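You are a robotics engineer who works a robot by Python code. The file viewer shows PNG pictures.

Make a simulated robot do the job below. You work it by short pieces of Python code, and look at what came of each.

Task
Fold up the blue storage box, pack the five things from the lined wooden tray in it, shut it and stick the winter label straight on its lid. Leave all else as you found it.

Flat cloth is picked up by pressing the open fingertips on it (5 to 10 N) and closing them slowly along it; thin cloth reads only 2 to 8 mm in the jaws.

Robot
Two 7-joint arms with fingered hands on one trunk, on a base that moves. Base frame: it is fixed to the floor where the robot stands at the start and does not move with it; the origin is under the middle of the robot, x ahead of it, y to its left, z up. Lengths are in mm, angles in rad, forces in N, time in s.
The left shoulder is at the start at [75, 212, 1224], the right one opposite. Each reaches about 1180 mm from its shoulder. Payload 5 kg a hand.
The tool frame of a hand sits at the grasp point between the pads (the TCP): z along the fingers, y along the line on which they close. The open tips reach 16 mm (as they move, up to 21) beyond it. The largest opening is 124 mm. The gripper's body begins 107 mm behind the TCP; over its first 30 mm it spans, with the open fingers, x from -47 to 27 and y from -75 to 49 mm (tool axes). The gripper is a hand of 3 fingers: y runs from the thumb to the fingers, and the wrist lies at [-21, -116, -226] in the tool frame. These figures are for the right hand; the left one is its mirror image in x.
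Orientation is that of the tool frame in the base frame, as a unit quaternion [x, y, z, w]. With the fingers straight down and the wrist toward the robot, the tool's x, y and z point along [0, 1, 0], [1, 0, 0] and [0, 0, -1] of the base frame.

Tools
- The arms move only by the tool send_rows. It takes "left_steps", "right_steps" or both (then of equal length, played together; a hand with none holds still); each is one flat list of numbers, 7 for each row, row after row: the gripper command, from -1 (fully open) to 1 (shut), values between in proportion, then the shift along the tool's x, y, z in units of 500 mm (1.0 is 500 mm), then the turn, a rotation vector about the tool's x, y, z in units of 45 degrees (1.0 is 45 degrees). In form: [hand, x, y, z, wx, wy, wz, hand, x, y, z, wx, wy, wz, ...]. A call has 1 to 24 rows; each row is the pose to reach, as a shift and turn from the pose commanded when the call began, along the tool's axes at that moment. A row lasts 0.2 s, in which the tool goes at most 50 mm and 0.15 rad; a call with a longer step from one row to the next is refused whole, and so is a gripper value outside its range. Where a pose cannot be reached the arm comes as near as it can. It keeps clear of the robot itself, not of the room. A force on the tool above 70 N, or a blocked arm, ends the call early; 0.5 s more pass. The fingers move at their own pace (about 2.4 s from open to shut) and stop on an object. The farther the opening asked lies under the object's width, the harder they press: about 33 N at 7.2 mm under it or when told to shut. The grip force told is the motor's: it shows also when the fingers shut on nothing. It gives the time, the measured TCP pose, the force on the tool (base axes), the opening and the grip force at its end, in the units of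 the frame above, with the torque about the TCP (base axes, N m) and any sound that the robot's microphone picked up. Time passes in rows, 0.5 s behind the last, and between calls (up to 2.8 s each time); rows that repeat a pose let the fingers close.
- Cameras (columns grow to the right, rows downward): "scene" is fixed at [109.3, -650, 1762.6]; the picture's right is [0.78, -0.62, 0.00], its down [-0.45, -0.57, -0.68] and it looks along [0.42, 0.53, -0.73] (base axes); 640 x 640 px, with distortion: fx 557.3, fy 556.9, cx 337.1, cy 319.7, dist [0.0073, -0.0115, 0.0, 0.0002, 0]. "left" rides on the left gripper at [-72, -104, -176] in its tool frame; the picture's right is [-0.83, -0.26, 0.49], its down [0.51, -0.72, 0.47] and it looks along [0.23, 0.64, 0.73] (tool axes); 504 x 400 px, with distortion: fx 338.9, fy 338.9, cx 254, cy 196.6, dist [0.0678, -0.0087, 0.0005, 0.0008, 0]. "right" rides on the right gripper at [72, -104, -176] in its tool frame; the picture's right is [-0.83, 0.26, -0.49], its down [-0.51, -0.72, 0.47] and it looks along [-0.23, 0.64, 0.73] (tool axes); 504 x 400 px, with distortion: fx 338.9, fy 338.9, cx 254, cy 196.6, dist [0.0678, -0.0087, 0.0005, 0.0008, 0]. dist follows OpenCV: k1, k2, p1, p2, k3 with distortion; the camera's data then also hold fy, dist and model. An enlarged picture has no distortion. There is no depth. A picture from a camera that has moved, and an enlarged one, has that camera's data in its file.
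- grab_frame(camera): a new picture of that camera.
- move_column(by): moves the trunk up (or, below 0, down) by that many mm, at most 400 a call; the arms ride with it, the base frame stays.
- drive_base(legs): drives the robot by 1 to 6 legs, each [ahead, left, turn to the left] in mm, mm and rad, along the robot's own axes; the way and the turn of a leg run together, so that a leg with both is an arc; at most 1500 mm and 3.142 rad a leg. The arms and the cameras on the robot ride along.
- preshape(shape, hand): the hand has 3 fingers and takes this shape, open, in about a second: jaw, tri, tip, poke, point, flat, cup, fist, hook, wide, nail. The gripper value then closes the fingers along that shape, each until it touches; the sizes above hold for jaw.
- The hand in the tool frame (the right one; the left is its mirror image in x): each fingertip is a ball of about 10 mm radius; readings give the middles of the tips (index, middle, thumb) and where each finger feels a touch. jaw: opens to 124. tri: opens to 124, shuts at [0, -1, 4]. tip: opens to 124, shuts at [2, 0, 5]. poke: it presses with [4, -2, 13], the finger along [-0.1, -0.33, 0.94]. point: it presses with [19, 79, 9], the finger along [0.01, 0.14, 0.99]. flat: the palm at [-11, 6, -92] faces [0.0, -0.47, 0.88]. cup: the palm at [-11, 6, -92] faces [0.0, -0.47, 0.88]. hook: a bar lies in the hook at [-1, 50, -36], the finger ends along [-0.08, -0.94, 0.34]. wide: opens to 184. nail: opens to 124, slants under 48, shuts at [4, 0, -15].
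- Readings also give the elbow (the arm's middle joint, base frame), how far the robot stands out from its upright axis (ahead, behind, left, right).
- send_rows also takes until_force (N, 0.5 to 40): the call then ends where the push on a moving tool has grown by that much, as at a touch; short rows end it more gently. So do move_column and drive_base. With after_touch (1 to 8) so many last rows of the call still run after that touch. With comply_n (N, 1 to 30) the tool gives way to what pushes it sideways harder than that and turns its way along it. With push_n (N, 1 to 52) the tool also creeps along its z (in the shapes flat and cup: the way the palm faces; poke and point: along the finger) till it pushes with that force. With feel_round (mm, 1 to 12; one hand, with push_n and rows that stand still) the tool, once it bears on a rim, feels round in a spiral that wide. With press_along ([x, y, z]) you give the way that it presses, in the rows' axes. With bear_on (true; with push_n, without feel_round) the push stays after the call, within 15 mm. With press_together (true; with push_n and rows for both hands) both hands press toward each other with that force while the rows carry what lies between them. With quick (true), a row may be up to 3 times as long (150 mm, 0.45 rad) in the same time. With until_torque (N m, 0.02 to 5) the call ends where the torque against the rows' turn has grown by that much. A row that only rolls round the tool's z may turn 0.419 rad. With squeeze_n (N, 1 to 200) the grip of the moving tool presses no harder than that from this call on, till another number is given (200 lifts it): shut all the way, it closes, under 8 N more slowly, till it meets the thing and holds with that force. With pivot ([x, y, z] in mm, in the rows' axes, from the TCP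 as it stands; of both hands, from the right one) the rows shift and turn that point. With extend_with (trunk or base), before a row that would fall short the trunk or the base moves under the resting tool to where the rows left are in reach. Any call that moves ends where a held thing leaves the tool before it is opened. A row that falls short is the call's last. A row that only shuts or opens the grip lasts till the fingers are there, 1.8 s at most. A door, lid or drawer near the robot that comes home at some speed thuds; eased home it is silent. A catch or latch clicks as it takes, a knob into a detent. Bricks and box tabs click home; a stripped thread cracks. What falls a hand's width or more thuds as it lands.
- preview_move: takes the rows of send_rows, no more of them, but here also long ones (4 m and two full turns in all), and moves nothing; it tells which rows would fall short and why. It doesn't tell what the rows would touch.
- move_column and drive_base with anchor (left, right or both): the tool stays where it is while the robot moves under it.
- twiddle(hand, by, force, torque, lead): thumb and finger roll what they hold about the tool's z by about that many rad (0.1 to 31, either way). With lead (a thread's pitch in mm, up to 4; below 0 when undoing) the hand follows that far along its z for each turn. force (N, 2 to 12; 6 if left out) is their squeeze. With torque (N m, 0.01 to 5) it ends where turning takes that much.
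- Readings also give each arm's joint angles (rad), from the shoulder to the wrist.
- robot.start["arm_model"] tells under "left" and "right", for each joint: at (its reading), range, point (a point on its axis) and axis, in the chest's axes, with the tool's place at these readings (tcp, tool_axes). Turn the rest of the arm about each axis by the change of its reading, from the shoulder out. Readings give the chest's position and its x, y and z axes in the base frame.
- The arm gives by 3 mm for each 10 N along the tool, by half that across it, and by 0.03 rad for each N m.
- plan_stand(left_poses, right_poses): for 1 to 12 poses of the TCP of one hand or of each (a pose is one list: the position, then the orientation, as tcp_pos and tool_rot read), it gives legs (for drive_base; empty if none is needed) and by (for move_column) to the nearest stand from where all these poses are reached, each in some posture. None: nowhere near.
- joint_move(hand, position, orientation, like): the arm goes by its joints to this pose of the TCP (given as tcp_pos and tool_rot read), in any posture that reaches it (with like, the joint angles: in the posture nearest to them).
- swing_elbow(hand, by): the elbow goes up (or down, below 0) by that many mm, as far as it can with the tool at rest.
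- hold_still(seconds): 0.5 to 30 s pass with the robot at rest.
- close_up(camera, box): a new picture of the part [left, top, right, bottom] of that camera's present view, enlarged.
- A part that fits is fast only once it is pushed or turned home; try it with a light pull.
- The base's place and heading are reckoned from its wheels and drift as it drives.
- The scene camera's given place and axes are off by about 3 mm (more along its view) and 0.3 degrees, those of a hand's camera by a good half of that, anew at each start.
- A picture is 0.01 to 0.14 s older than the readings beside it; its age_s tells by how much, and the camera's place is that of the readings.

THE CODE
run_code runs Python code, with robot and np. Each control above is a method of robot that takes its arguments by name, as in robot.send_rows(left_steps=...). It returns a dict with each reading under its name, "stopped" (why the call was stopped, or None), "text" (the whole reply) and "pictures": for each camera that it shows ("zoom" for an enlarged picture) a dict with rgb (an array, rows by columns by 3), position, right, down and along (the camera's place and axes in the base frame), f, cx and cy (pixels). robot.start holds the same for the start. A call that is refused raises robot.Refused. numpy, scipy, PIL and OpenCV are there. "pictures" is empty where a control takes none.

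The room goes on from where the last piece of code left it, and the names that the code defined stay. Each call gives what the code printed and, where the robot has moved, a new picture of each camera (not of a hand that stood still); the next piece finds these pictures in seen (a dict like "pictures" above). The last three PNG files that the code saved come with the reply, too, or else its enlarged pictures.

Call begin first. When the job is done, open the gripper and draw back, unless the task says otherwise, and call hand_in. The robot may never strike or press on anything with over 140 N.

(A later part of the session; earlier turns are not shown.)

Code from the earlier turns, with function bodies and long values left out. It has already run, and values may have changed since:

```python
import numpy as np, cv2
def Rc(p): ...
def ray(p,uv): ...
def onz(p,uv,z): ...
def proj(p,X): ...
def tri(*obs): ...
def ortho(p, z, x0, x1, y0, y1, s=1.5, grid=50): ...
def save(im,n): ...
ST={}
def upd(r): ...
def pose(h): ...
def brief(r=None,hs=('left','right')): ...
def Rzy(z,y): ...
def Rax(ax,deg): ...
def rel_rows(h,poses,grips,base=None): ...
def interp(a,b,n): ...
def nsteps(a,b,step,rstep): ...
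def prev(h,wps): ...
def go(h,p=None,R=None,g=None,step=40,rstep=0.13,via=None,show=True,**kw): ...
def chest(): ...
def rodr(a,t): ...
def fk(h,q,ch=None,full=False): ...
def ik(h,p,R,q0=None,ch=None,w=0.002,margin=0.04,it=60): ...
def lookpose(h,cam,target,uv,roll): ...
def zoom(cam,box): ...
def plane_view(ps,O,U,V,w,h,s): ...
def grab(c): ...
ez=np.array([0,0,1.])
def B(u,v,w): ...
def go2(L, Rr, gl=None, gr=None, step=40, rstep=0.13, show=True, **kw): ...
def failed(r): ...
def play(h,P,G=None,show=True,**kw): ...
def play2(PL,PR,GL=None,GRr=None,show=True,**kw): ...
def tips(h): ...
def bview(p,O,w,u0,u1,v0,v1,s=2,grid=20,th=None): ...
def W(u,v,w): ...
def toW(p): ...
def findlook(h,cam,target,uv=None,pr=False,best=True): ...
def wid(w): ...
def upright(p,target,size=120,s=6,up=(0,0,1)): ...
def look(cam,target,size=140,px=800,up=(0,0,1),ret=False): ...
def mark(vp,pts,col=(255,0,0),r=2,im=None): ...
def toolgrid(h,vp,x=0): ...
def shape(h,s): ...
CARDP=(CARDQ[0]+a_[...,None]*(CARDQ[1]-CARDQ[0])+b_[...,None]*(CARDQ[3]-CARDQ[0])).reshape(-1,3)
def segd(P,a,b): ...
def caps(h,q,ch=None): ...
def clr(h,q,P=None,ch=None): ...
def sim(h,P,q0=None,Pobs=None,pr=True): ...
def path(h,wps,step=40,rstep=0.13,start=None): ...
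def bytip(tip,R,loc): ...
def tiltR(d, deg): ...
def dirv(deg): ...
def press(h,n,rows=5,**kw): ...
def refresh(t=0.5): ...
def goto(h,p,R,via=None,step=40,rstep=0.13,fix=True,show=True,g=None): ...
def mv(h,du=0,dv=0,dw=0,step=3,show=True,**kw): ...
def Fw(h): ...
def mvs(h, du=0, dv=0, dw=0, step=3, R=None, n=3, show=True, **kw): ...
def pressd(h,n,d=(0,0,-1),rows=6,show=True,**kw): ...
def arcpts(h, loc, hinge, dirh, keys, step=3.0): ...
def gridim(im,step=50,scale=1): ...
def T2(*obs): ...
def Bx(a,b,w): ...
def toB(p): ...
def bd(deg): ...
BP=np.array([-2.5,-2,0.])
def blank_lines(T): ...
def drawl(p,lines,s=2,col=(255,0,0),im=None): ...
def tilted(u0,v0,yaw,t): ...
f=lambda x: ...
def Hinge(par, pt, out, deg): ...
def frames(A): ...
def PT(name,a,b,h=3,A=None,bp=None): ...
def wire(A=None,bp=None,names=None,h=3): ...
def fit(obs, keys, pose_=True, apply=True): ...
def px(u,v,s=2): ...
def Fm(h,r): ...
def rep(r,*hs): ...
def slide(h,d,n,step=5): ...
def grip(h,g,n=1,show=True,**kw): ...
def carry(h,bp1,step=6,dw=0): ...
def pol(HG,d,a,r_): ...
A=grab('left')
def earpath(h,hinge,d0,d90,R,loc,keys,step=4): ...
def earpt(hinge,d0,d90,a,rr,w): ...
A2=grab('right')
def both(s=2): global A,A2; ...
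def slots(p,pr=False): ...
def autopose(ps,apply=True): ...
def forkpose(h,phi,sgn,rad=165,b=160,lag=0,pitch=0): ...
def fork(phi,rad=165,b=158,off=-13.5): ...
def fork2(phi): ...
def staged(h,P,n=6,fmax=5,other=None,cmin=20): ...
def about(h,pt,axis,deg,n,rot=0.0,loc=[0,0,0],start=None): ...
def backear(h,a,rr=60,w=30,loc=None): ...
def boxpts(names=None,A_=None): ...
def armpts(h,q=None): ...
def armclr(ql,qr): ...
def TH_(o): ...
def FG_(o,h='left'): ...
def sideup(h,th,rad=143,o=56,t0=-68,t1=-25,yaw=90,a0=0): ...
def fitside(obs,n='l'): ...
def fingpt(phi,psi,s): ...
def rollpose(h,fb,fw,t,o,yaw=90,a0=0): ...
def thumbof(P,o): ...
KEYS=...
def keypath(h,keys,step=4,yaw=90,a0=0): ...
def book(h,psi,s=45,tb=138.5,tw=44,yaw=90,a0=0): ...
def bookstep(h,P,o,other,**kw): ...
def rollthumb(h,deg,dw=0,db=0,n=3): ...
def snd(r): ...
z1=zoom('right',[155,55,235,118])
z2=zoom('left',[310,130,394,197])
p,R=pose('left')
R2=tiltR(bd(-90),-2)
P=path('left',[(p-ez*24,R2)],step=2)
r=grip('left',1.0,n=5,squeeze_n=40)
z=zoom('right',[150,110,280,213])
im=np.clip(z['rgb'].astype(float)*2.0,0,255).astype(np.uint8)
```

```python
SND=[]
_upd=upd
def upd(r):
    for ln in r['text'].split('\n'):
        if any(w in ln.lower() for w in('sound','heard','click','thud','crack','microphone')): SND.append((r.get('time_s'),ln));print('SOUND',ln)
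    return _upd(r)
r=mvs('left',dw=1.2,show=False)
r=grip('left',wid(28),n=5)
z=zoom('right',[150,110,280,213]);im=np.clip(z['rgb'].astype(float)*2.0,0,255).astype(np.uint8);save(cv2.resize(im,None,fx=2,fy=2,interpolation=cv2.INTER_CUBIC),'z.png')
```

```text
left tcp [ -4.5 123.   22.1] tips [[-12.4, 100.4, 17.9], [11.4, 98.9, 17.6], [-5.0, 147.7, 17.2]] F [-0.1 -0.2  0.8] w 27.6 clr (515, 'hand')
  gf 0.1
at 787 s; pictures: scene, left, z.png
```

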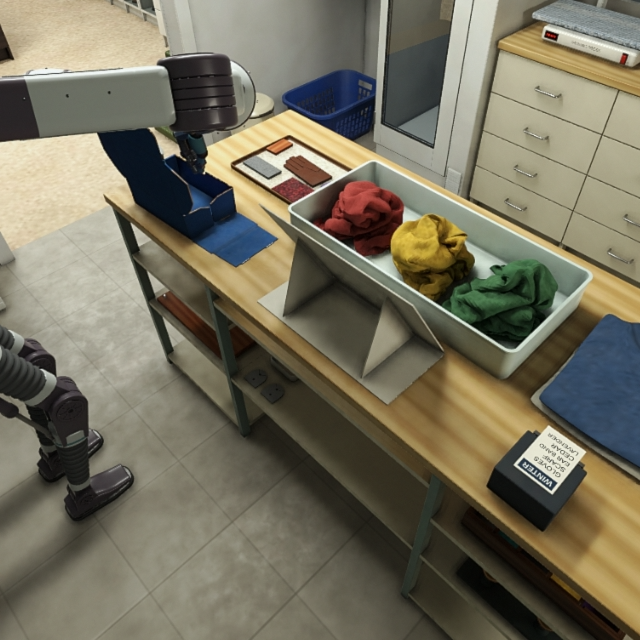

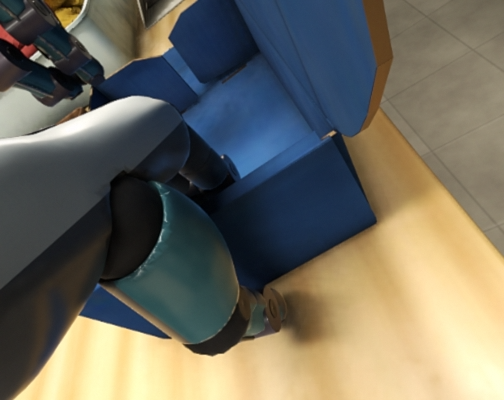

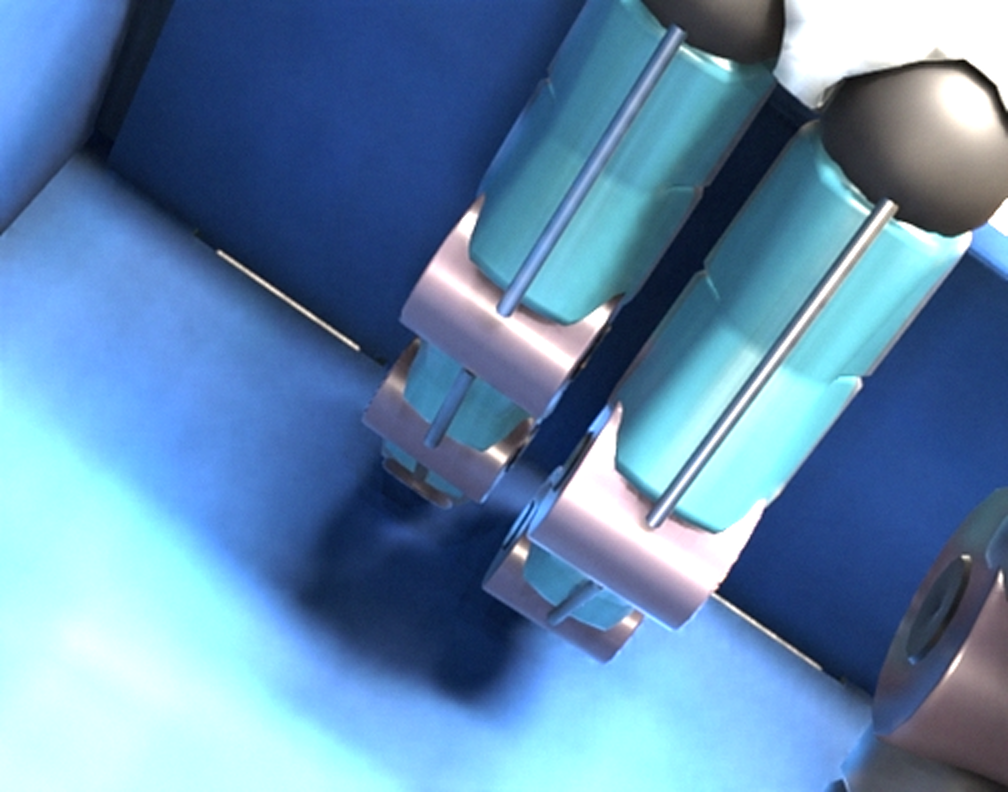

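```python
p,R=pose('left')
r=goto('left',Bx(25,150,160),tiltR(bd(-90),-10),via=[(p+ez*85,R)],step=12)
both()
z=zoom('right',[165,125,225,172]);im=np.clip(z['rgb'].astype(float)*2.2,0,255).astype(np.uint8);save(cv2.resize(im,None,fx=2,fy=2,interpolation=cv2.INTER_CUBIC),'z.png')
```

```text
left tcp [ 25.1 148.6 159.2] tips [[17.2, 125.7, 158.1], [41.0, 124.1, 157.8], [24.7, 172.5, 151.1]] F [ 0.3  0.2 -0.9] w 27.6 clr (558, 'hand')
at 791 s; pictures: scene, left, a.png, b.png, z.png
```

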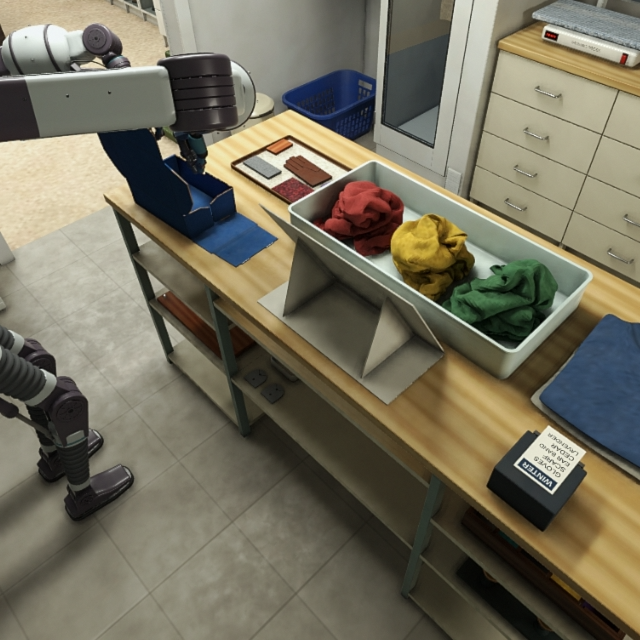

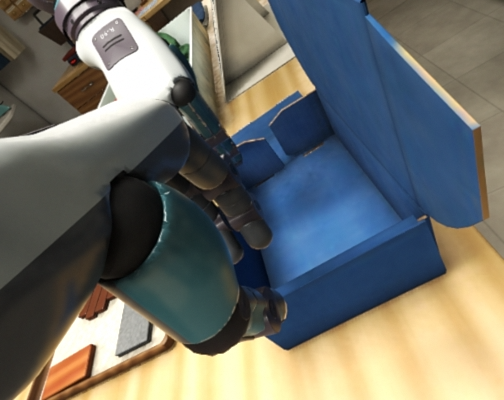

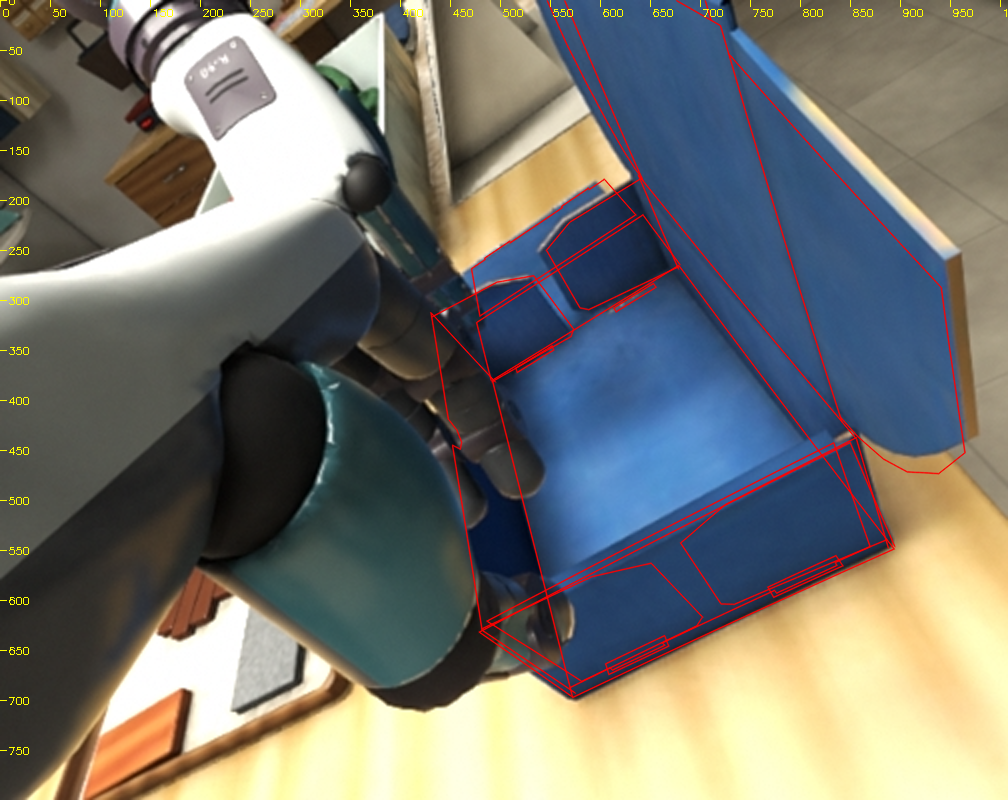

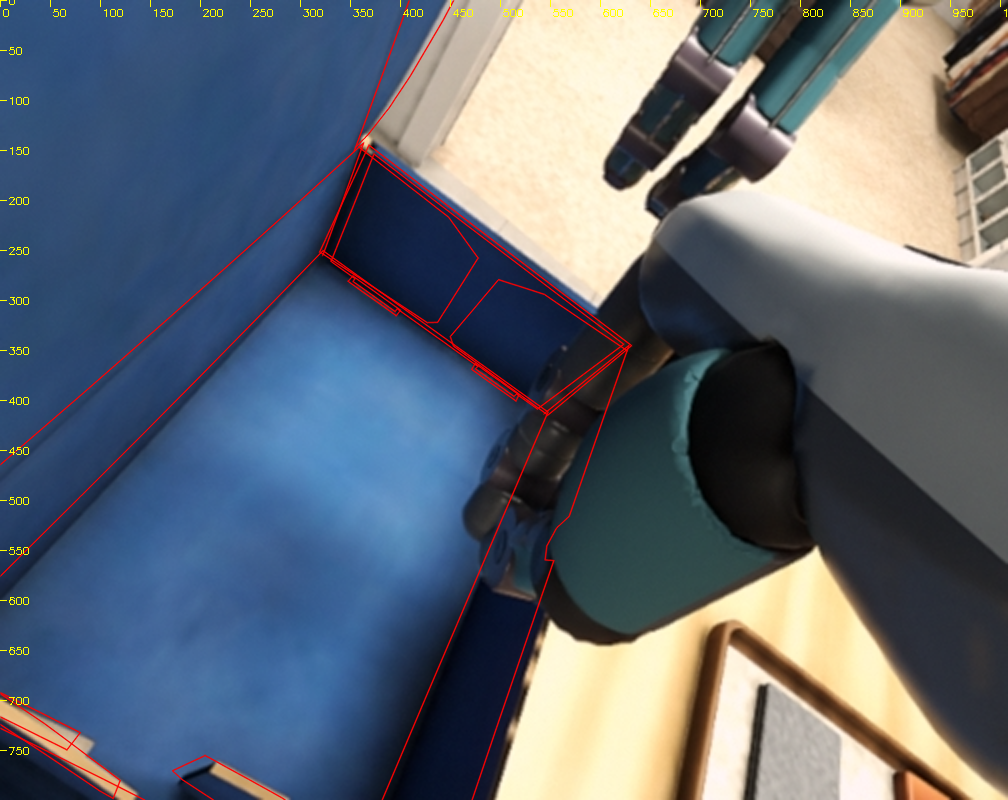

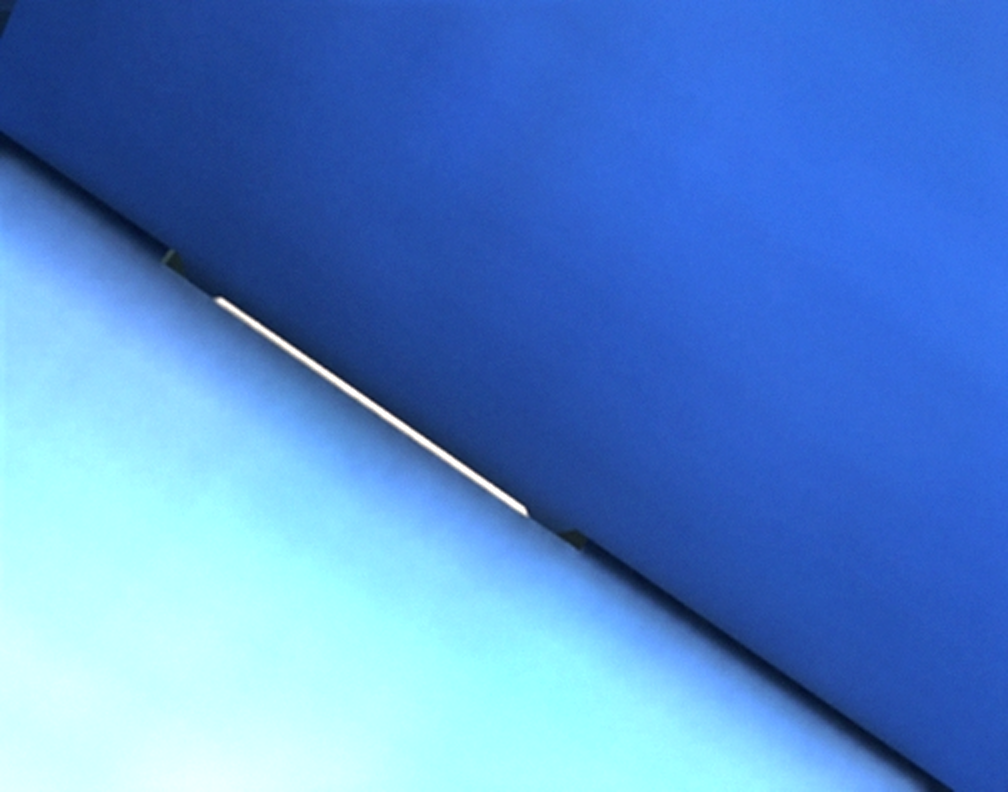

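```python
ZL=zoom('left',[385,195,455,251]);save(gridim(cv2.resize(np.clip(ZL['rgb']*1.3,0,255).astype(np.uint8),None,fx=2,fy=2,interpolation=cv2.INTER_CUBIC)),'zl.png')
ZR=zoom('right',[160,55,220,103]);save(gridim(cv2.resize(np.clip(ZR['rgb']*1.3,0,255).astype(np.uint8),None,fx=2,fy=2,interpolation=cv2.INTER_CUBIC)),'zr.png')
```

```text
at 791 s; pictures: zl.png, zr.png
```

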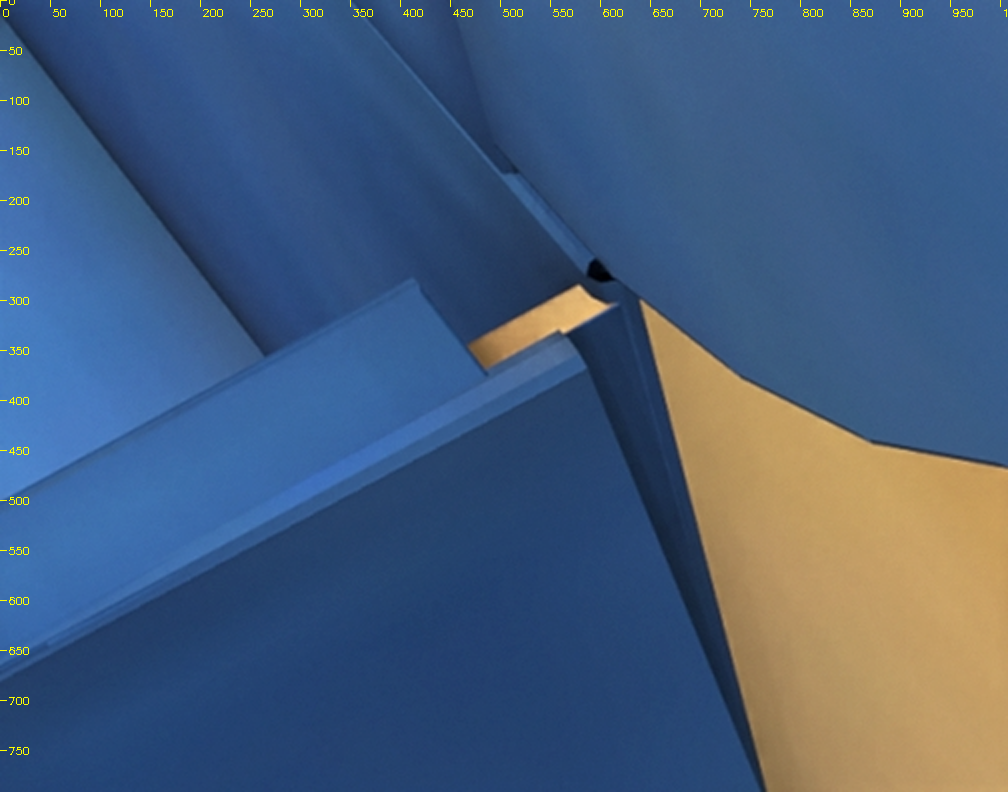

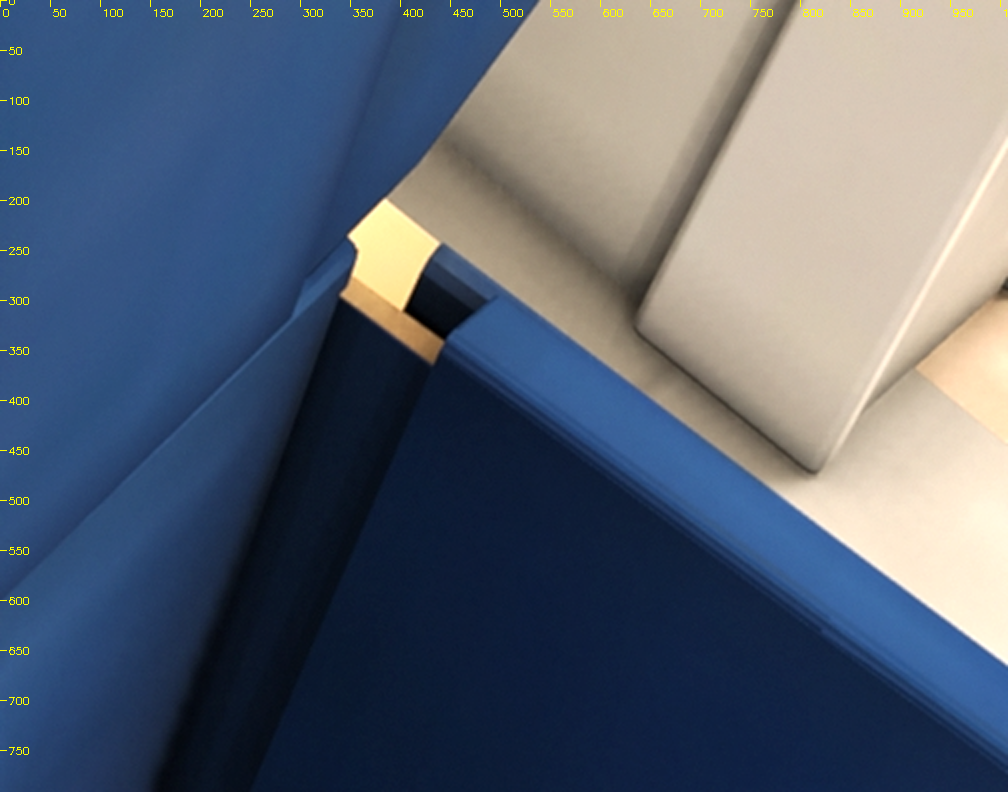

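```python
for nm,a,b in (('spine inner',(413,279),(446,337)),('spine outer',(490,376),(497,296)),('outer wall top corner',(560,331),(442,243)),('ear inner top',(580,285),(341,294))):
    X,e=tri((ZL,px(*a)),(ZR,px(*b)));print(nm,toB(X).round(1),e)
```

```text
spine inner [-78.  119.1  88.2] [0.3, 0.3]
spine outer [-78.  126.   87.4] [0.4, 0.4]
outer wall top corner [-82.1 126.   88. ] [0.4, 0.4]
ear inner top [-84.9 121.4  84.2] [0.4, 0.4]
at 791 s; pictures: none, as the robot has not moved
```

```python
Rt=tiltR(bd(-90),-30)
P1=bytip(Bx(0,121.5,115),Rt,TH_(28));P2=bytip(Bx(0,121.5,102),Rt,TH_(28))
q=sim('left',path('left',[P1,P2]));print(armclr(q,ST['right_joint angles']))
r=goto('left',*P2,via=[P1],step=12)
r=pressd('left',14,rows=10)
z=zoom('right',[165,125,225,172]);im=np.clip(z['rgb'].astype(float)*2.2,0,255).astype(np.uint8);save(cv2.resize(im,None,fx=2,fy=2,interpolation=cv2.INTER_CUBIC),'z.png')
r=mvs('left',dw=25,step=8)
z=zoom('right',[165,125,225,172]);im=np.clip(z['rgb'].astype(float)*2.2,0,255).astype(np.uint8);save(cv2.resize(im,None,fx=2,fy=2,interpolation=cv2.INTER_CUBIC),'z1.png')
```

```text
left err 0.2 0.0 clear (545, 'hand') q [ 0.7   0.77 -0.67  1.7   1.95 -1.04 -1.25] elbow [ 142.19 1145.92 1051.49]
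(94, 'hand', 'hand')
left tcp [ -0.6 101.9 116.3] tips [[-8.5, 80.0, 123.3], [15.3, 78.6, 123.7], [-1.0, 121.4, 100.3]] F [ 0.1  0.1 -0.1] w 27.6 clr (545, 'hand')
  > left_touch: [-, -, [-5.1, -32.1, 12.4]]
left tcp [ -0.3 101.4 111.6] tips [[-8.1, 79.5, 118.4], [15.7, 78.1, 118.9], [-0.1, 121.0, 97.2]] F [ 1.  -1.  11.9] w 28.9 clr (544, 'hand')
left tcp [  0.7 102.8 128.5] tips [[-7.0, 80.9, 135.5], [16.8, 79.4, 135.8], [0.2, 123.1, 112.7]] F [-0.2 -0.   0.2] w 27.9 clr (547, 'hand')
at 798 s; pictures: scene, left, z.png, z1.png
```

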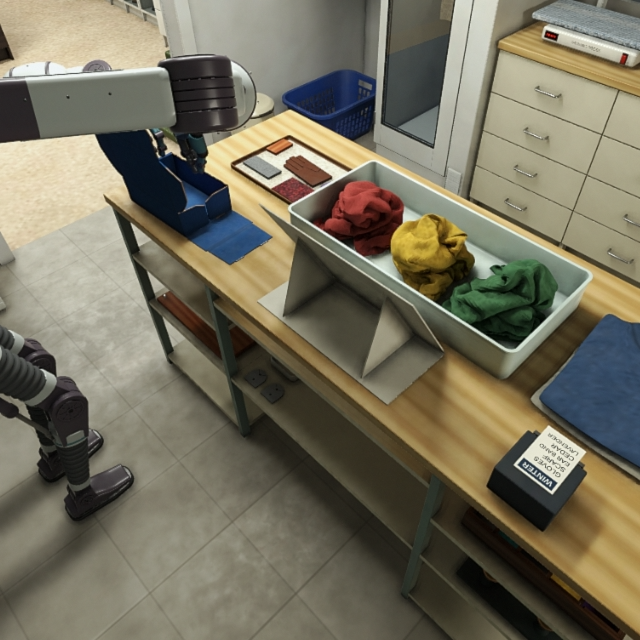

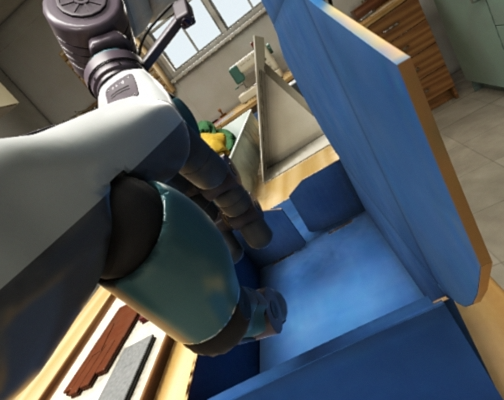

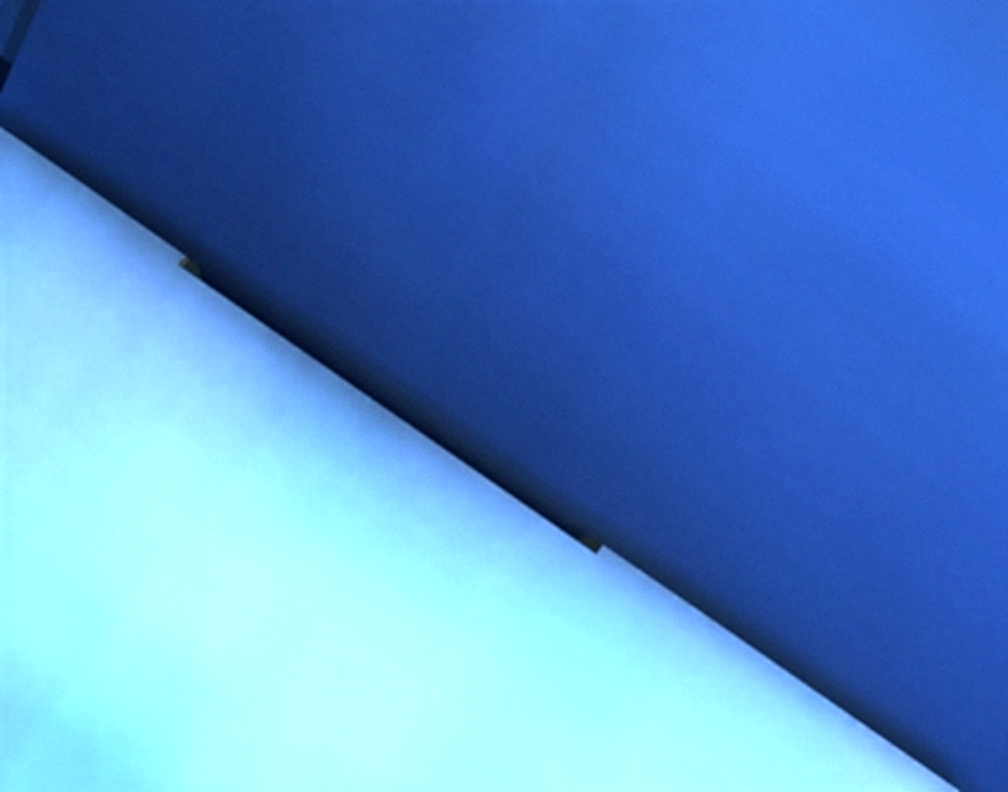

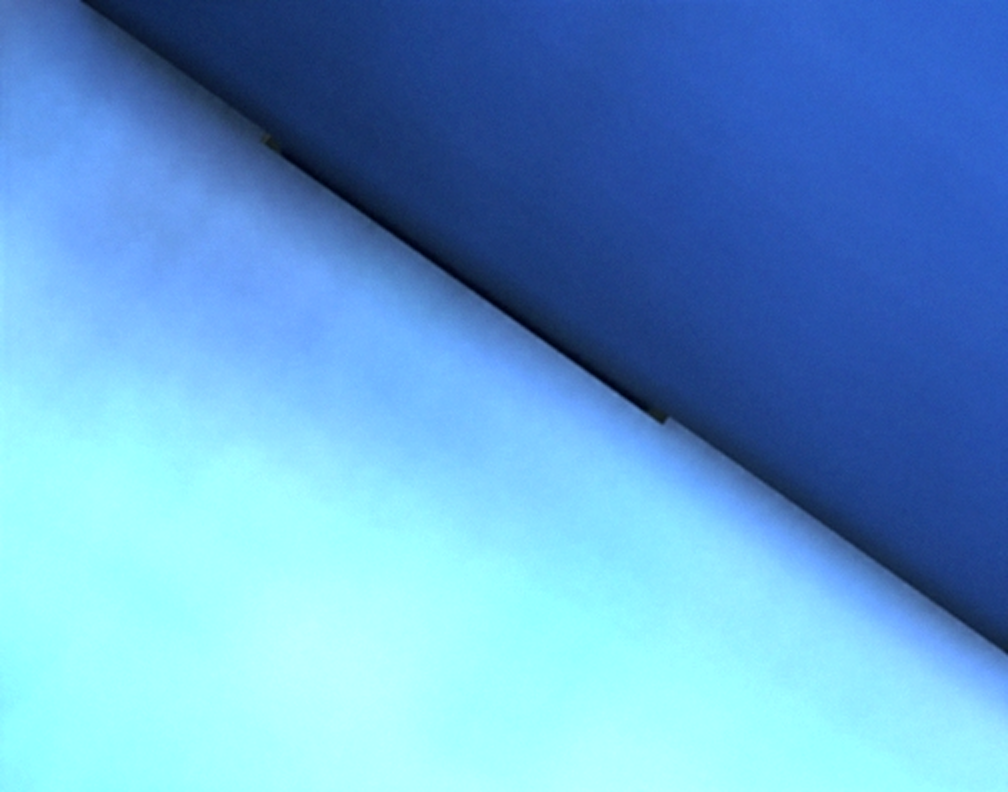

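```python
r=goto('left',Bx(40,165,170),tiltR(bd(-90),-10),step=15)
both()
```

```text
left tcp [ 40.1 165.1 170.9] tips [[32.1, 142.2, 169.8], [55.9, 140.6, 169.6], [39.7, 189.7, 163.2]] F [ 0.1  0.2 -0.3] w 27.6 clr (579, 'hand')
at 801 s; pictures: scene, left, a.png, b.png
```

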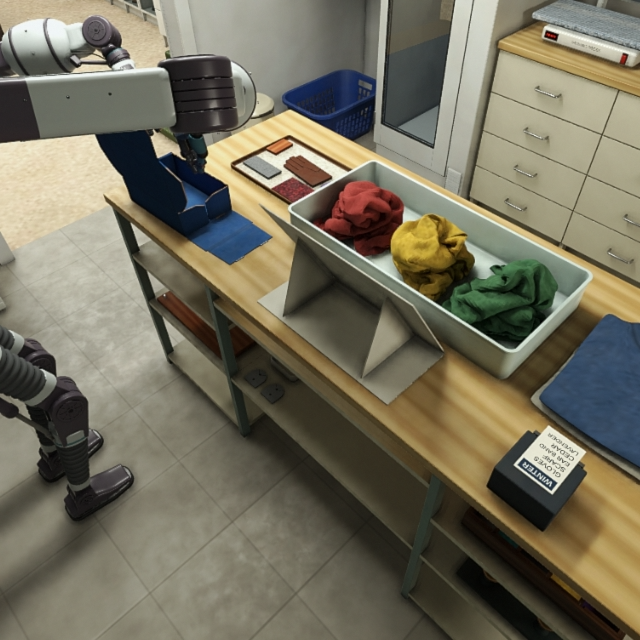

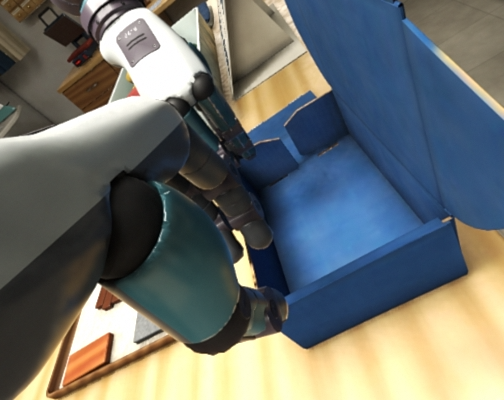

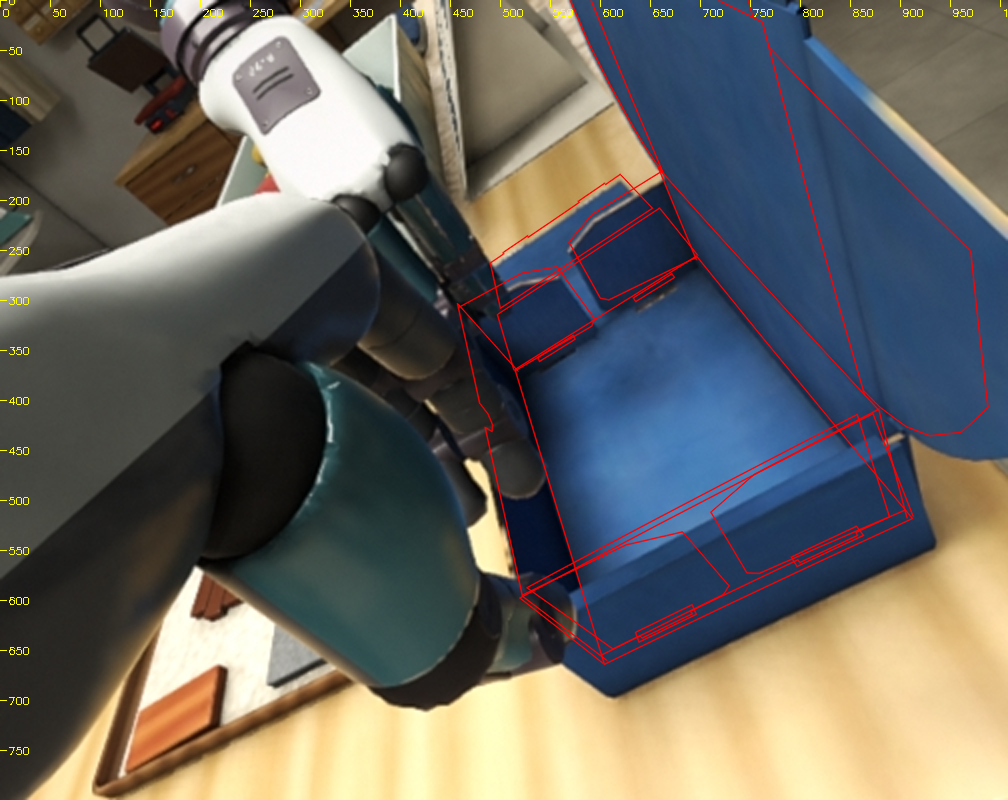

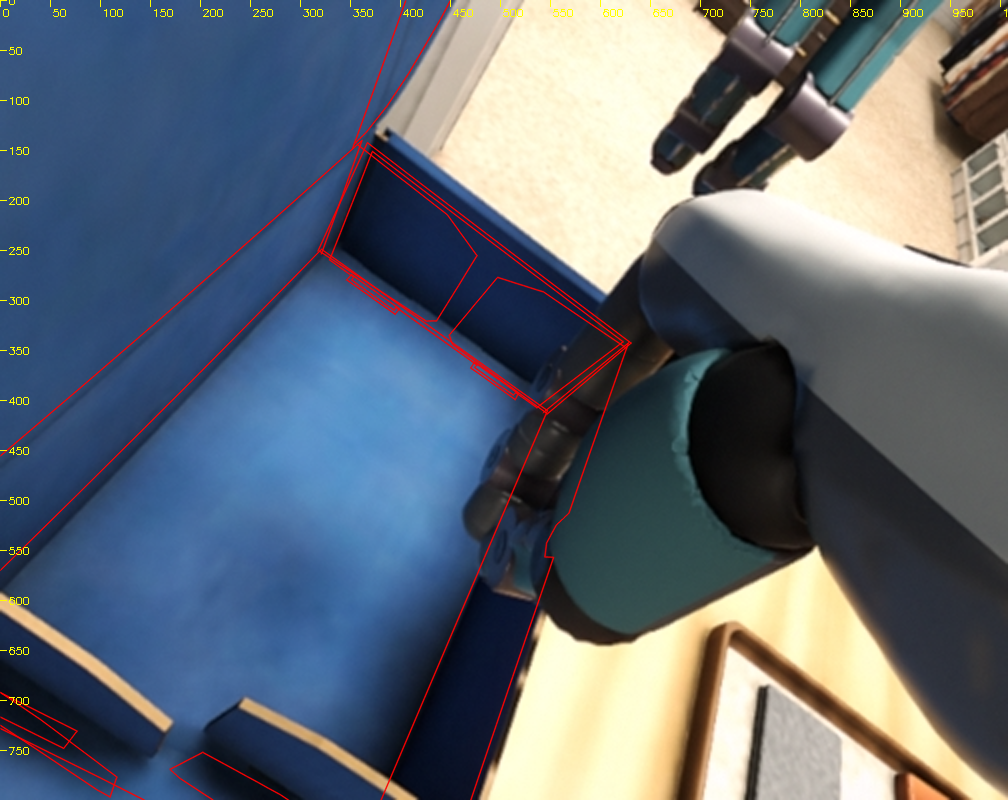

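```python
fit([(A,'sl',(-82.5,127,0),px(935,545)),(A,'sl',(82.5,127,0),px(614,696)),(A,'base',(-43.5,-121.8,3),px(656,301)),(A,'base',(43.5,-121.8,3),px(557,356)),
     (A2,'fr',(147,-201,1.5),px(241,703)),(A2,'br',(-147,-201,1.5),px(170,726)),(A,'ir',(-74,-296,3),px(620,181))],['fr','br'])
save(gridim(drawl(A,wire())),'a.png');save(gridim(drawl(A2,wire())),'b.png')
print(toW(CARDP).min(0),toW(CARDP).max(0))
```

```text
pose [14.  97.9  3.3] {'fr': 95.8, 'br': 86.0} res mm [ 0.3 -0.6 -1.1  0.1 -0.1 -1.6 -0.1  2.7  0.9  0.7 -1.5 -1.2 -0.2  0.7]
[ -33.25 -772.08    5.  ] [ 113.15 -357.55  265.  ]
at 801 s; pictures: a.png, b.png
```

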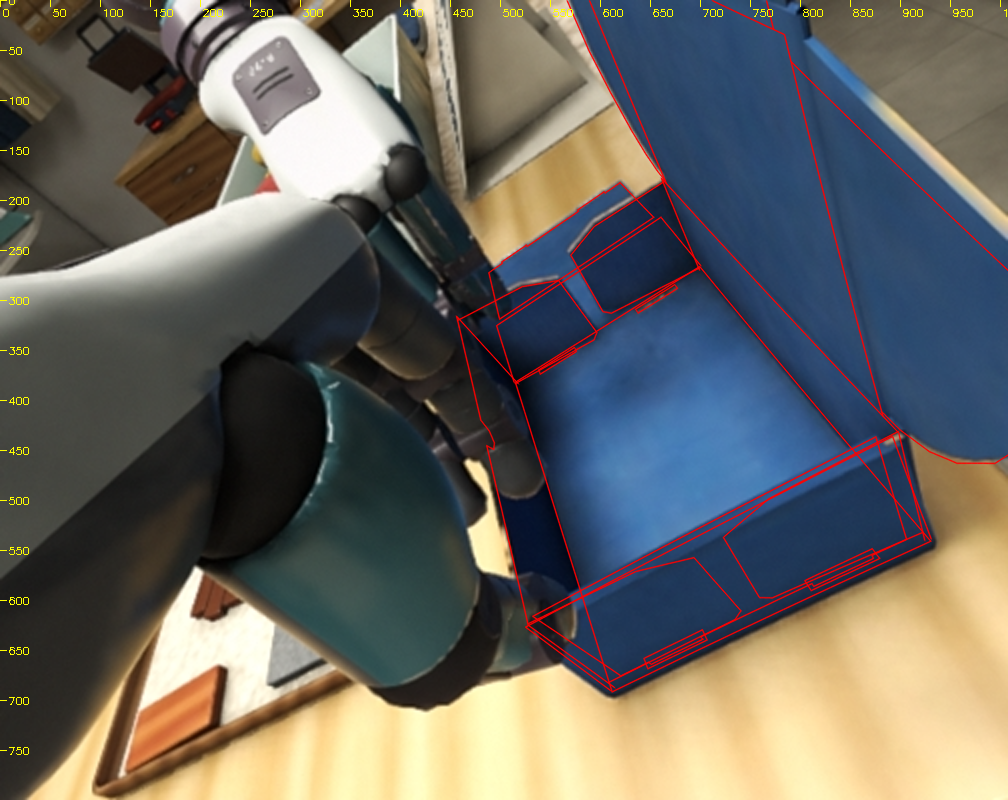

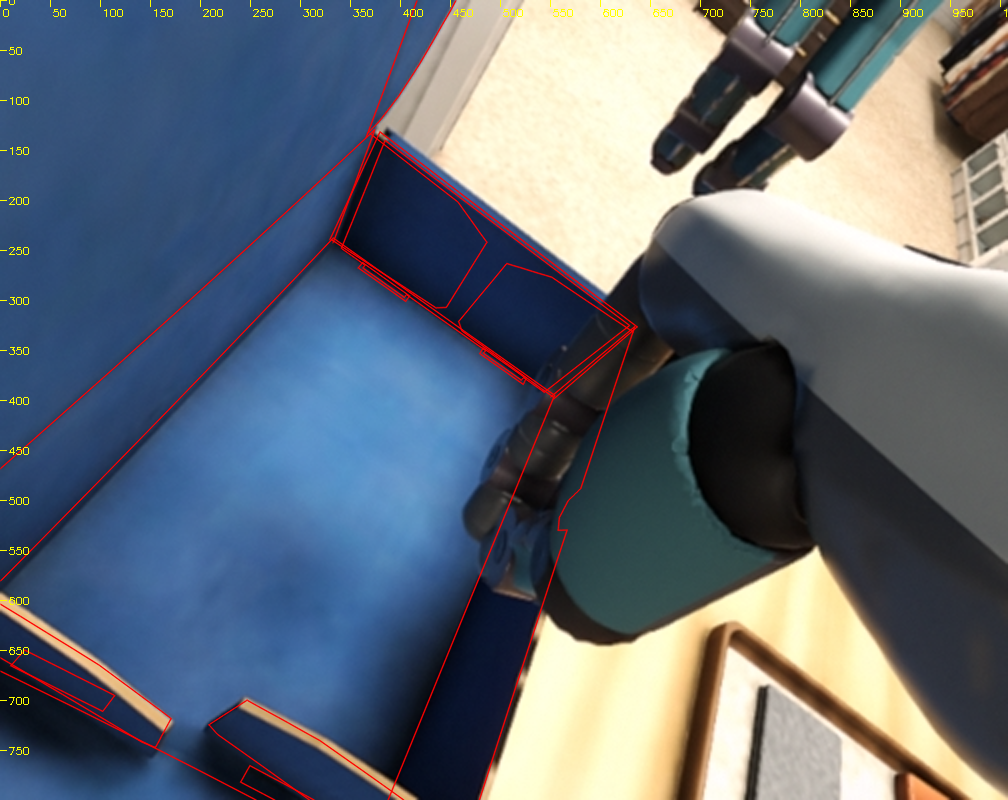

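```python
BP0=BP.copy()
# add the card's stand (behind the card, toward the robot) to the obstacle points
STAND=np.array([W(u,v,w) for v in np.linspace(-380,-760,12) for u in np.linspace(-112,0,5) for w in np.linspace(0,max(5,(u+112)*2.2),4)])
CARDP0=CARDP.copy();CARDP=np.vstack([CARDP0,STAND])
mir=lambda q:np.array(q)
print('qR now',ST['right_joint angles'],'qL now',ST['left_joint angles'])
for bp in ([10,110,-32],[15,120,-40],[20,130,-50]):
    BP[:]=bp;print('---',bp,'thumb',toW(Bx(0,-268,-21)).round(0))
    for seed in ([0.6,0.6,-0.45,0.93,2.55,-1.68,-1.95],[0.2,0.8,-0.6,1.8,2.6,-0.6,-1.5]):
        q=np.array(seed)
        S0=sideup('right',-9);q,e,a=ik('right',*S0,q);print('start',round(e,1),q,toW(fk('right',q,full=True)[2][3]).round(0),clr('right',q))
        PS=[sideup('right',t) for t in np.arange(-7,106,5)]+keypath('right',KEYS[:6])[::3]+[book('right',ps,46,tw=44)[0] for ps in (100,120,140,160,180)]
        q=sim('right',PS,q0=q)
    for yw in (-90,-100,-110):
        Ph=(Bx(10,55,18),tiltR(bd(yw),0));ql,e,a=ik('left',*Ph);print('holder',yw,round(e,1),ql,clr('left',ql,boxpts(['lid','tk','wl','wr'])),armclr(ql,q))
BP[:]=BP0
```

```text
qR now [1.803, 0.623, -2.026, 1.614, 2.211, -0.709, -1.127] qL now [0.948, 0.84, -0.771, 1.728, 1.716, -1.229, -0.967]
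--- [10, 110, -32] thumb [-132. -117.  -21.]
start 0.0 [-0.1   0.6  -0.16  1.66  2.68 -1.   -2.18] [-645. -396.  165.] (83, 'wrist')
right err 0.2 0.0 clear (83, 'wrist') q [ 0.77  0.75 -0.94  2.03  0.88 -1.19 -0.01] elbow [ 287.19  110.58 1049.04]
start 0.0 [-0.1   0.6  -0.16  1.66  2.68 -1.   -2.18] [-645. -396.  165.] (83, 'wrist')
right err 0.2 0.0 clear (83, 'wrist') q [ 0.76  0.75 -0.94  2.03  0.88 -1.19 -0.01] elbow [ 286.62  110.97 1048.23]
holder -90 0.1 [ 1.05  0.51 -1.04  1.39  1.57 -1.47 -1.47] (-43, 'fore2') (57, 'hand', 'hand')
holder -100 0.0 [ 1.08  0.47 -1.07  1.33  1.58 -1.56 -1.62] (-44, 'fore2') (57, 'hand', 'hand')
holder -110 0.0 [ 1.11  0.44 -1.1   1.28  1.59 -1.65 -1.76] (-42, 'fore2') (56, 'hand', 'hand')
--- [15, 120, -40] thumb [-157.  -85.  -21.]
start 0.0 [-0.21  0.51 -0.12  1.77  2.67 -0.86 -2.27] [-700. -360.  159.] (153, 'wrist')
right err 22.4 0.259 clear (100, 'fore2') q [ 1.92  0.63 -2.55  2.01  2.84  0.3  -1.15] elbow [ 471.14  173.38 1373.8 ]
start 0.1 [-0.22  0.5  -0.11  1.77  2.65 -0.87 -2.26] [-702. -355.  157.] (153, 'wrist')
right err 22.4 0.259 clear (100, 'fore2') q [ 1.92  0.63 -2.55  2.01  2.84  0.3  -1.15] elbow [ 471.14  173.38 1373.8 ]
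holder -90 0.0 [ 1.09  0.47 -1.06  1.31  1.59 -1.55 -1.61] (-46, 'fore2') (74, 'hand', 'hand')
holder -100 0.0 [ 1.12  0.44 -1.09  1.26  1.59 -1.64 -1.76] (-48, 'fore2') (74, 'hand', 'hand')
holder -110 0.0 [ 1.15  0.4  -1.13  1.21  1.58 -1.72 -1.9 ] (-47, 'fore2') (74, 'hand', 'hand')
--- [20, 130, -50] thumb [-185.  -42.  -21.]
start 0.0 [-0.33  0.35 -0.1   1.88  2.64 -0.73 -2.4 ] [-763. -290.  152.] (241, 'wrist')
right err 25.6 0.304 clear (109, 'fore2') q [ 1.88  0.6  -2.55  2.07  2.84  0.49 -1.03] elbow [ 476.72  184.08 1361.16]
start 0.0 [-0.34  0.32 -0.08  1.88  2.59 -0.75 -2.36] [-766. -278.  149.] (241, 'wrist')
right err 25.6 0.304 clear (109, 'fore2') q [ 1.88  0.6  -2.55  2.07  2.84  0.49 -1.03] elbow [ 476.72  184.08 1361.16]
holder -90 0.0 [ 1.13  0.42 -1.09  1.22  1.59 -1.65 -1.78] (-52, 'fore2') (83, 'hand', 'hand')
holder -100 0.0 [ 1.16  0.39 -1.13  1.17  1.58 -1.73 -1.92] (-55, 'fore2') (83, 'hand', 'hand')
holder -110 0.0 [ 1.19  0.36 -1.17  1.14  1.56 -1.8  -2.06] (-63, 'fore2') (83, 'hand', 'hand')
at 801 s; pictures: none, as the robot has not moved
```

```python
def sideup(h,th,rad=143,o=56,t0=-68,t1=-25,yaw=(90,90),a0=(0,0)):
    s=1 if h=='left' else -1
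    t=np.interp(th,[0,100],[t0,t1]);f=np.radians(th);yw=np.interp(th,[10,70],yaw);aa=np.interp(th,[10,70],a0)
    return bytip(Bx(aa,s*(127+rad*np.cos(f)),1.5+rad*np.sin(f)),tiltR(bd(-s*yw),t),TH_(o))
for bp in ([-25,140,-15],[-15,130,-20],[-35,150,-12]):
    BP[:]=bp;print('---',bp,'thumb',toW(Bx(-35,-268,-21)).round(0))
    q=np.array([0.2,0.8,-0.6,1.8,2.6,-0.6,-1.5])
    kw=dict(yaw=(75,90),a0=(-35,0))
    S0=sideup('right',-9,**kw);q,e,a=ik('right',*S0,q);print('start',round(e,1),q,toW(fk('right',q,full=True)[2][3]).round(0),clr('right',q))
    PS=[sideup('right',t,**kw) for t in np.arange(-7,106,5)]+keypath('right',KEYS[:6])[::3]+[book('right',ps,46,tw=44)[0] for ps in (100,120,140,160,180)]
    q=sim('right',PS,q0=q);print('   right vs lid',clr('right',q,boxpts(['lid','tk','wl','wr'])))
    for yw in (-90,-110,-135):
      for seed in (None,[1.8,0.62,-2.03,1.61,2.21,-0.71,-1.13]):
        Ph=(Bx(15,55,18),tiltR(bd(yw),0));ql,e,a=ik('left',*Ph,q0=seed);print('holder',yw,round(e,1),ql,clr('left',ql,boxpts(['lid','tk','wl','wr'])),armclr(ql,q),'elbow z',fk('left',ql,full=True)[2][3][2].round())
BP[:]=BP0
```

```text
--- [-25, 140, -15] thumb [-128. -110.  -21.]
start 0.0 [-0.07  0.61 -0.19  1.65  2.67 -1.01 -2.16] [-633. -398.  164.] (74, 'wrist')
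right err 0.2 0.001 clear (32, 'wrist') q [ 1.3   0.83 -1.58  1.97  1.18 -0.86 -0.14] elbow [ 388.92  100.55 1188.7 ]
   right vs lid (15, 'cam')
holder -90 0.0 [ 0.92  0.68 -0.97  1.62  1.52 -1.29 -1.18] (-24, 'fore2') (58, 'hand', 'hand') elbow z 1067.0
holder -90 0.2 [ 1.65  0.71 -2.04  1.62  2.18 -0.71 -1.38] (24, 'cam') (58, 'hand', 'hand') elbow z 1282.0
holder -110 0.0 [ 0.99  0.61 -1.02  1.52  1.58 -1.49 -1.49] (-21, 'fore2') (57, 'hand', 'hand') elbow z 1073.0
holder -110 0.1 [ 1.62  0.64 -1.99  1.52  2.2  -0.97 -1.67] (53, 'fore2') (57, 'hand', 'hand') elbow z 1270.0
holder -135 0.1 [ 1.07  0.53 -1.1   1.42  1.58 -1.71 -1.83] (-23, 'fore2') (59, 'hand', 'hand') elbow z 1083.0
holder -135 0.1 [ 1.61  0.54 -1.98  1.42  2.16 -1.23 -1.98] (57, 'hand') (59, 'hand', 'hand') elbow z 1264.0
--- [-15, 130, -20] thumb [-140. -110.  -21.]
start 0.0 [-0.14  0.57 -0.14  1.7   2.68 -0.95 -2.21] [-665. -384.  162.] (105, 'wrist')
right err 0.2 0.001 clear (52, 'wrist') q [ 1.36  0.84 -1.66  1.99  1.12 -0.81  0.01] elbow [ 392.81   95.1  1207.48]
   right vs lid (15, 'cam')
holder -90 0.0 [ 0.96  0.62 -0.99  1.55  1.54 -1.34 -1.27] (-33, 'fore2') (58, 'hand', 'hand') elbow z 1067.0
holder -90 0.2 [ 1.63  0.66 -2.01  1.55  2.2  -0.79 -1.46] (24, 'cam') (58, 'hand', 'hand') elbow z 1275.0
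holder -110 0.1 [ 1.03  0.56 -1.04  1.45  1.59 -1.54 -1.57] (-31, 'fore2') (57, 'hand', 'hand') elbow z 1075.0
holder -110 0.3 [ 1.61  0.59 -1.97  1.45  2.21 -1.04 -1.74] (45, 'fore2') (57, 'hand', 'hand') elbow z 1264.0
holder -135 0.0 [ 1.11  0.48 -1.13  1.36  1.57 -1.75 -1.91] (-31, 'fore2') (59, 'hand', 'hand') elbow z 1087.0
holder -135 0.0 [ 1.61  0.49 -1.97  1.36  2.16 -1.29 -2.05] (47, 'fore2') (59, 'hand', 'hand') elbow z 1260.0
--- [-35, 150, -12] thumb [-125. -105.  -21.]
start 0.0 [-0.03  0.62 -0.22  1.62  2.66 -1.04 -2.14] [-618. -402.  164.] (60, 'wrist')
right err 0.2 0.001 clear (26, 'wrist') q [ 1.25  0.81 -1.52  1.97  1.2  -0.9  -0.21] elbow [ 385.13  106.3  1171.78]
   right vs lid (15, 'cam')
holder -90 0.0 [ 0.89  0.72 -0.96  1.67  1.51 -1.25 -1.13] (-18, 'fore2') (58, 'hand', 'hand') elbow z 1069.0
holder -90 0.0 [ 1.66  0.75 -2.07  1.67  2.16 -0.66 -1.33] (24, 'cam') (58, 'hand', 'hand') elbow z 1288.0
holder -110 0.0 [ 0.96  0.65 -1.01  1.57  1.58 -1.45 -1.44] (-14, 'fore2') (57, 'hand', 'hand') elbow z 1072.0
holder -110 0.0 [ 1.62  0.69 -2.01  1.57  2.19 -0.92 -1.63] (56, 'cam') (57, 'hand', 'hand') elbow z 1274.0
holder -135 0.1 [ 1.04  0.57 -1.09  1.48  1.59 -1.68 -1.78] (-16, 'fore2') (59, 'hand', 'hand') elbow z 1081.0
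holder -135 0.1 [ 1.62  0.59 -1.99  1.48  2.16 -1.19 -1.94] (57, 'hand') (59, 'hand', 'hand') elbow z 1267.0
at 801 s; pictures: none, as the robot has not moved
```

```python
print(ST['left_elbow'])
# right hand a bit further right first, and change to poke
r=goto('right',Bx(40,-90,150),tiltR(bd(90),-10),step=20)
r=shape('right','poke');r=grip('right',-1,n=3)
p,R=pose('right');PKr=(tips('right')[0]-p)@R;print(PKr)
r=upd(robot.swing_elbow(hand='left',by=170));print(r['stopped'],ST['left_elbow'],ST['left_joint angles'])
Rp=tiltR(bd(-90),-6)
r=grip('left',wid(36),n=3)
Wl=[(Bx(18,123.5,120),Rp),(Bx(18,123.5,50),Rp)]
q=sim('left',path('left',Wl),Pobs=boxpts(['lid','tk','wl']));print(armclr(q,ST['right_joint angles']))
r=goto('left',*Wl[0],step=15)
print(ST['left_elbow'],ST['left_joint angles'])
both()
```

```text
[194.5, 1174.4, 1120.0]
right tcp [ 39.7 -90.9 149.1] tips [[32.5, -85.8, 145.9], [54.6, -88.0, 145.9], [42.6, -96.6, 146.3]] F [-0.2 -0.2  0.3] w 0.0 clr (98, 'fore2')
right tcp [ 39.  -91.9 150.6] tips [[35.1, -88.7, 146.6], [51.9, -105.1, 204.9], [30.5, -105.1, 198.5]] F [ 0.2  0.3 -0.2] w 0.0 clr (98, 'fore2')
  gf 0.1
[3.9 2.5 4.5]
None [228.4, 1220.6, 1286.2] [1.562, 0.986, -1.651, 1.726, 2.155, -0.824, -1.148]
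left tcp [ 39.7 152.3 170.6] tips [[30.1, 124.9, 171.0], [55.8, 123.5, 170.2], [40.1, 179.8, 161.7]] F [0.3 0.1 0.2] w 33.8 clr (577, 'hand')
  gf 0.0
left err 0.0 0.0 clear (49, 'cam') q [ 1.46  0.89 -1.74  1.68  2.03 -0.67 -1.12] elbow [ 255.73 1192.37 1242.02]
(158, 'hand', 'hand')
left tcp [ 18.7 123.  119.6] tips [[9.2, 95.5, 118.1], [34.9, 94.4, 117.3], [18.9, 151.0, 112.7]] F [-0.   0.1 -0.2] w 33.8 clr (536, 'hand')
[251.0, 1206.6, 1277.9] [1.553, 0.93, -1.731, 1.761, 2.011, -0.73, -1.028]
at 811 s; pictures: scene, right, left, a.png, b.png
```

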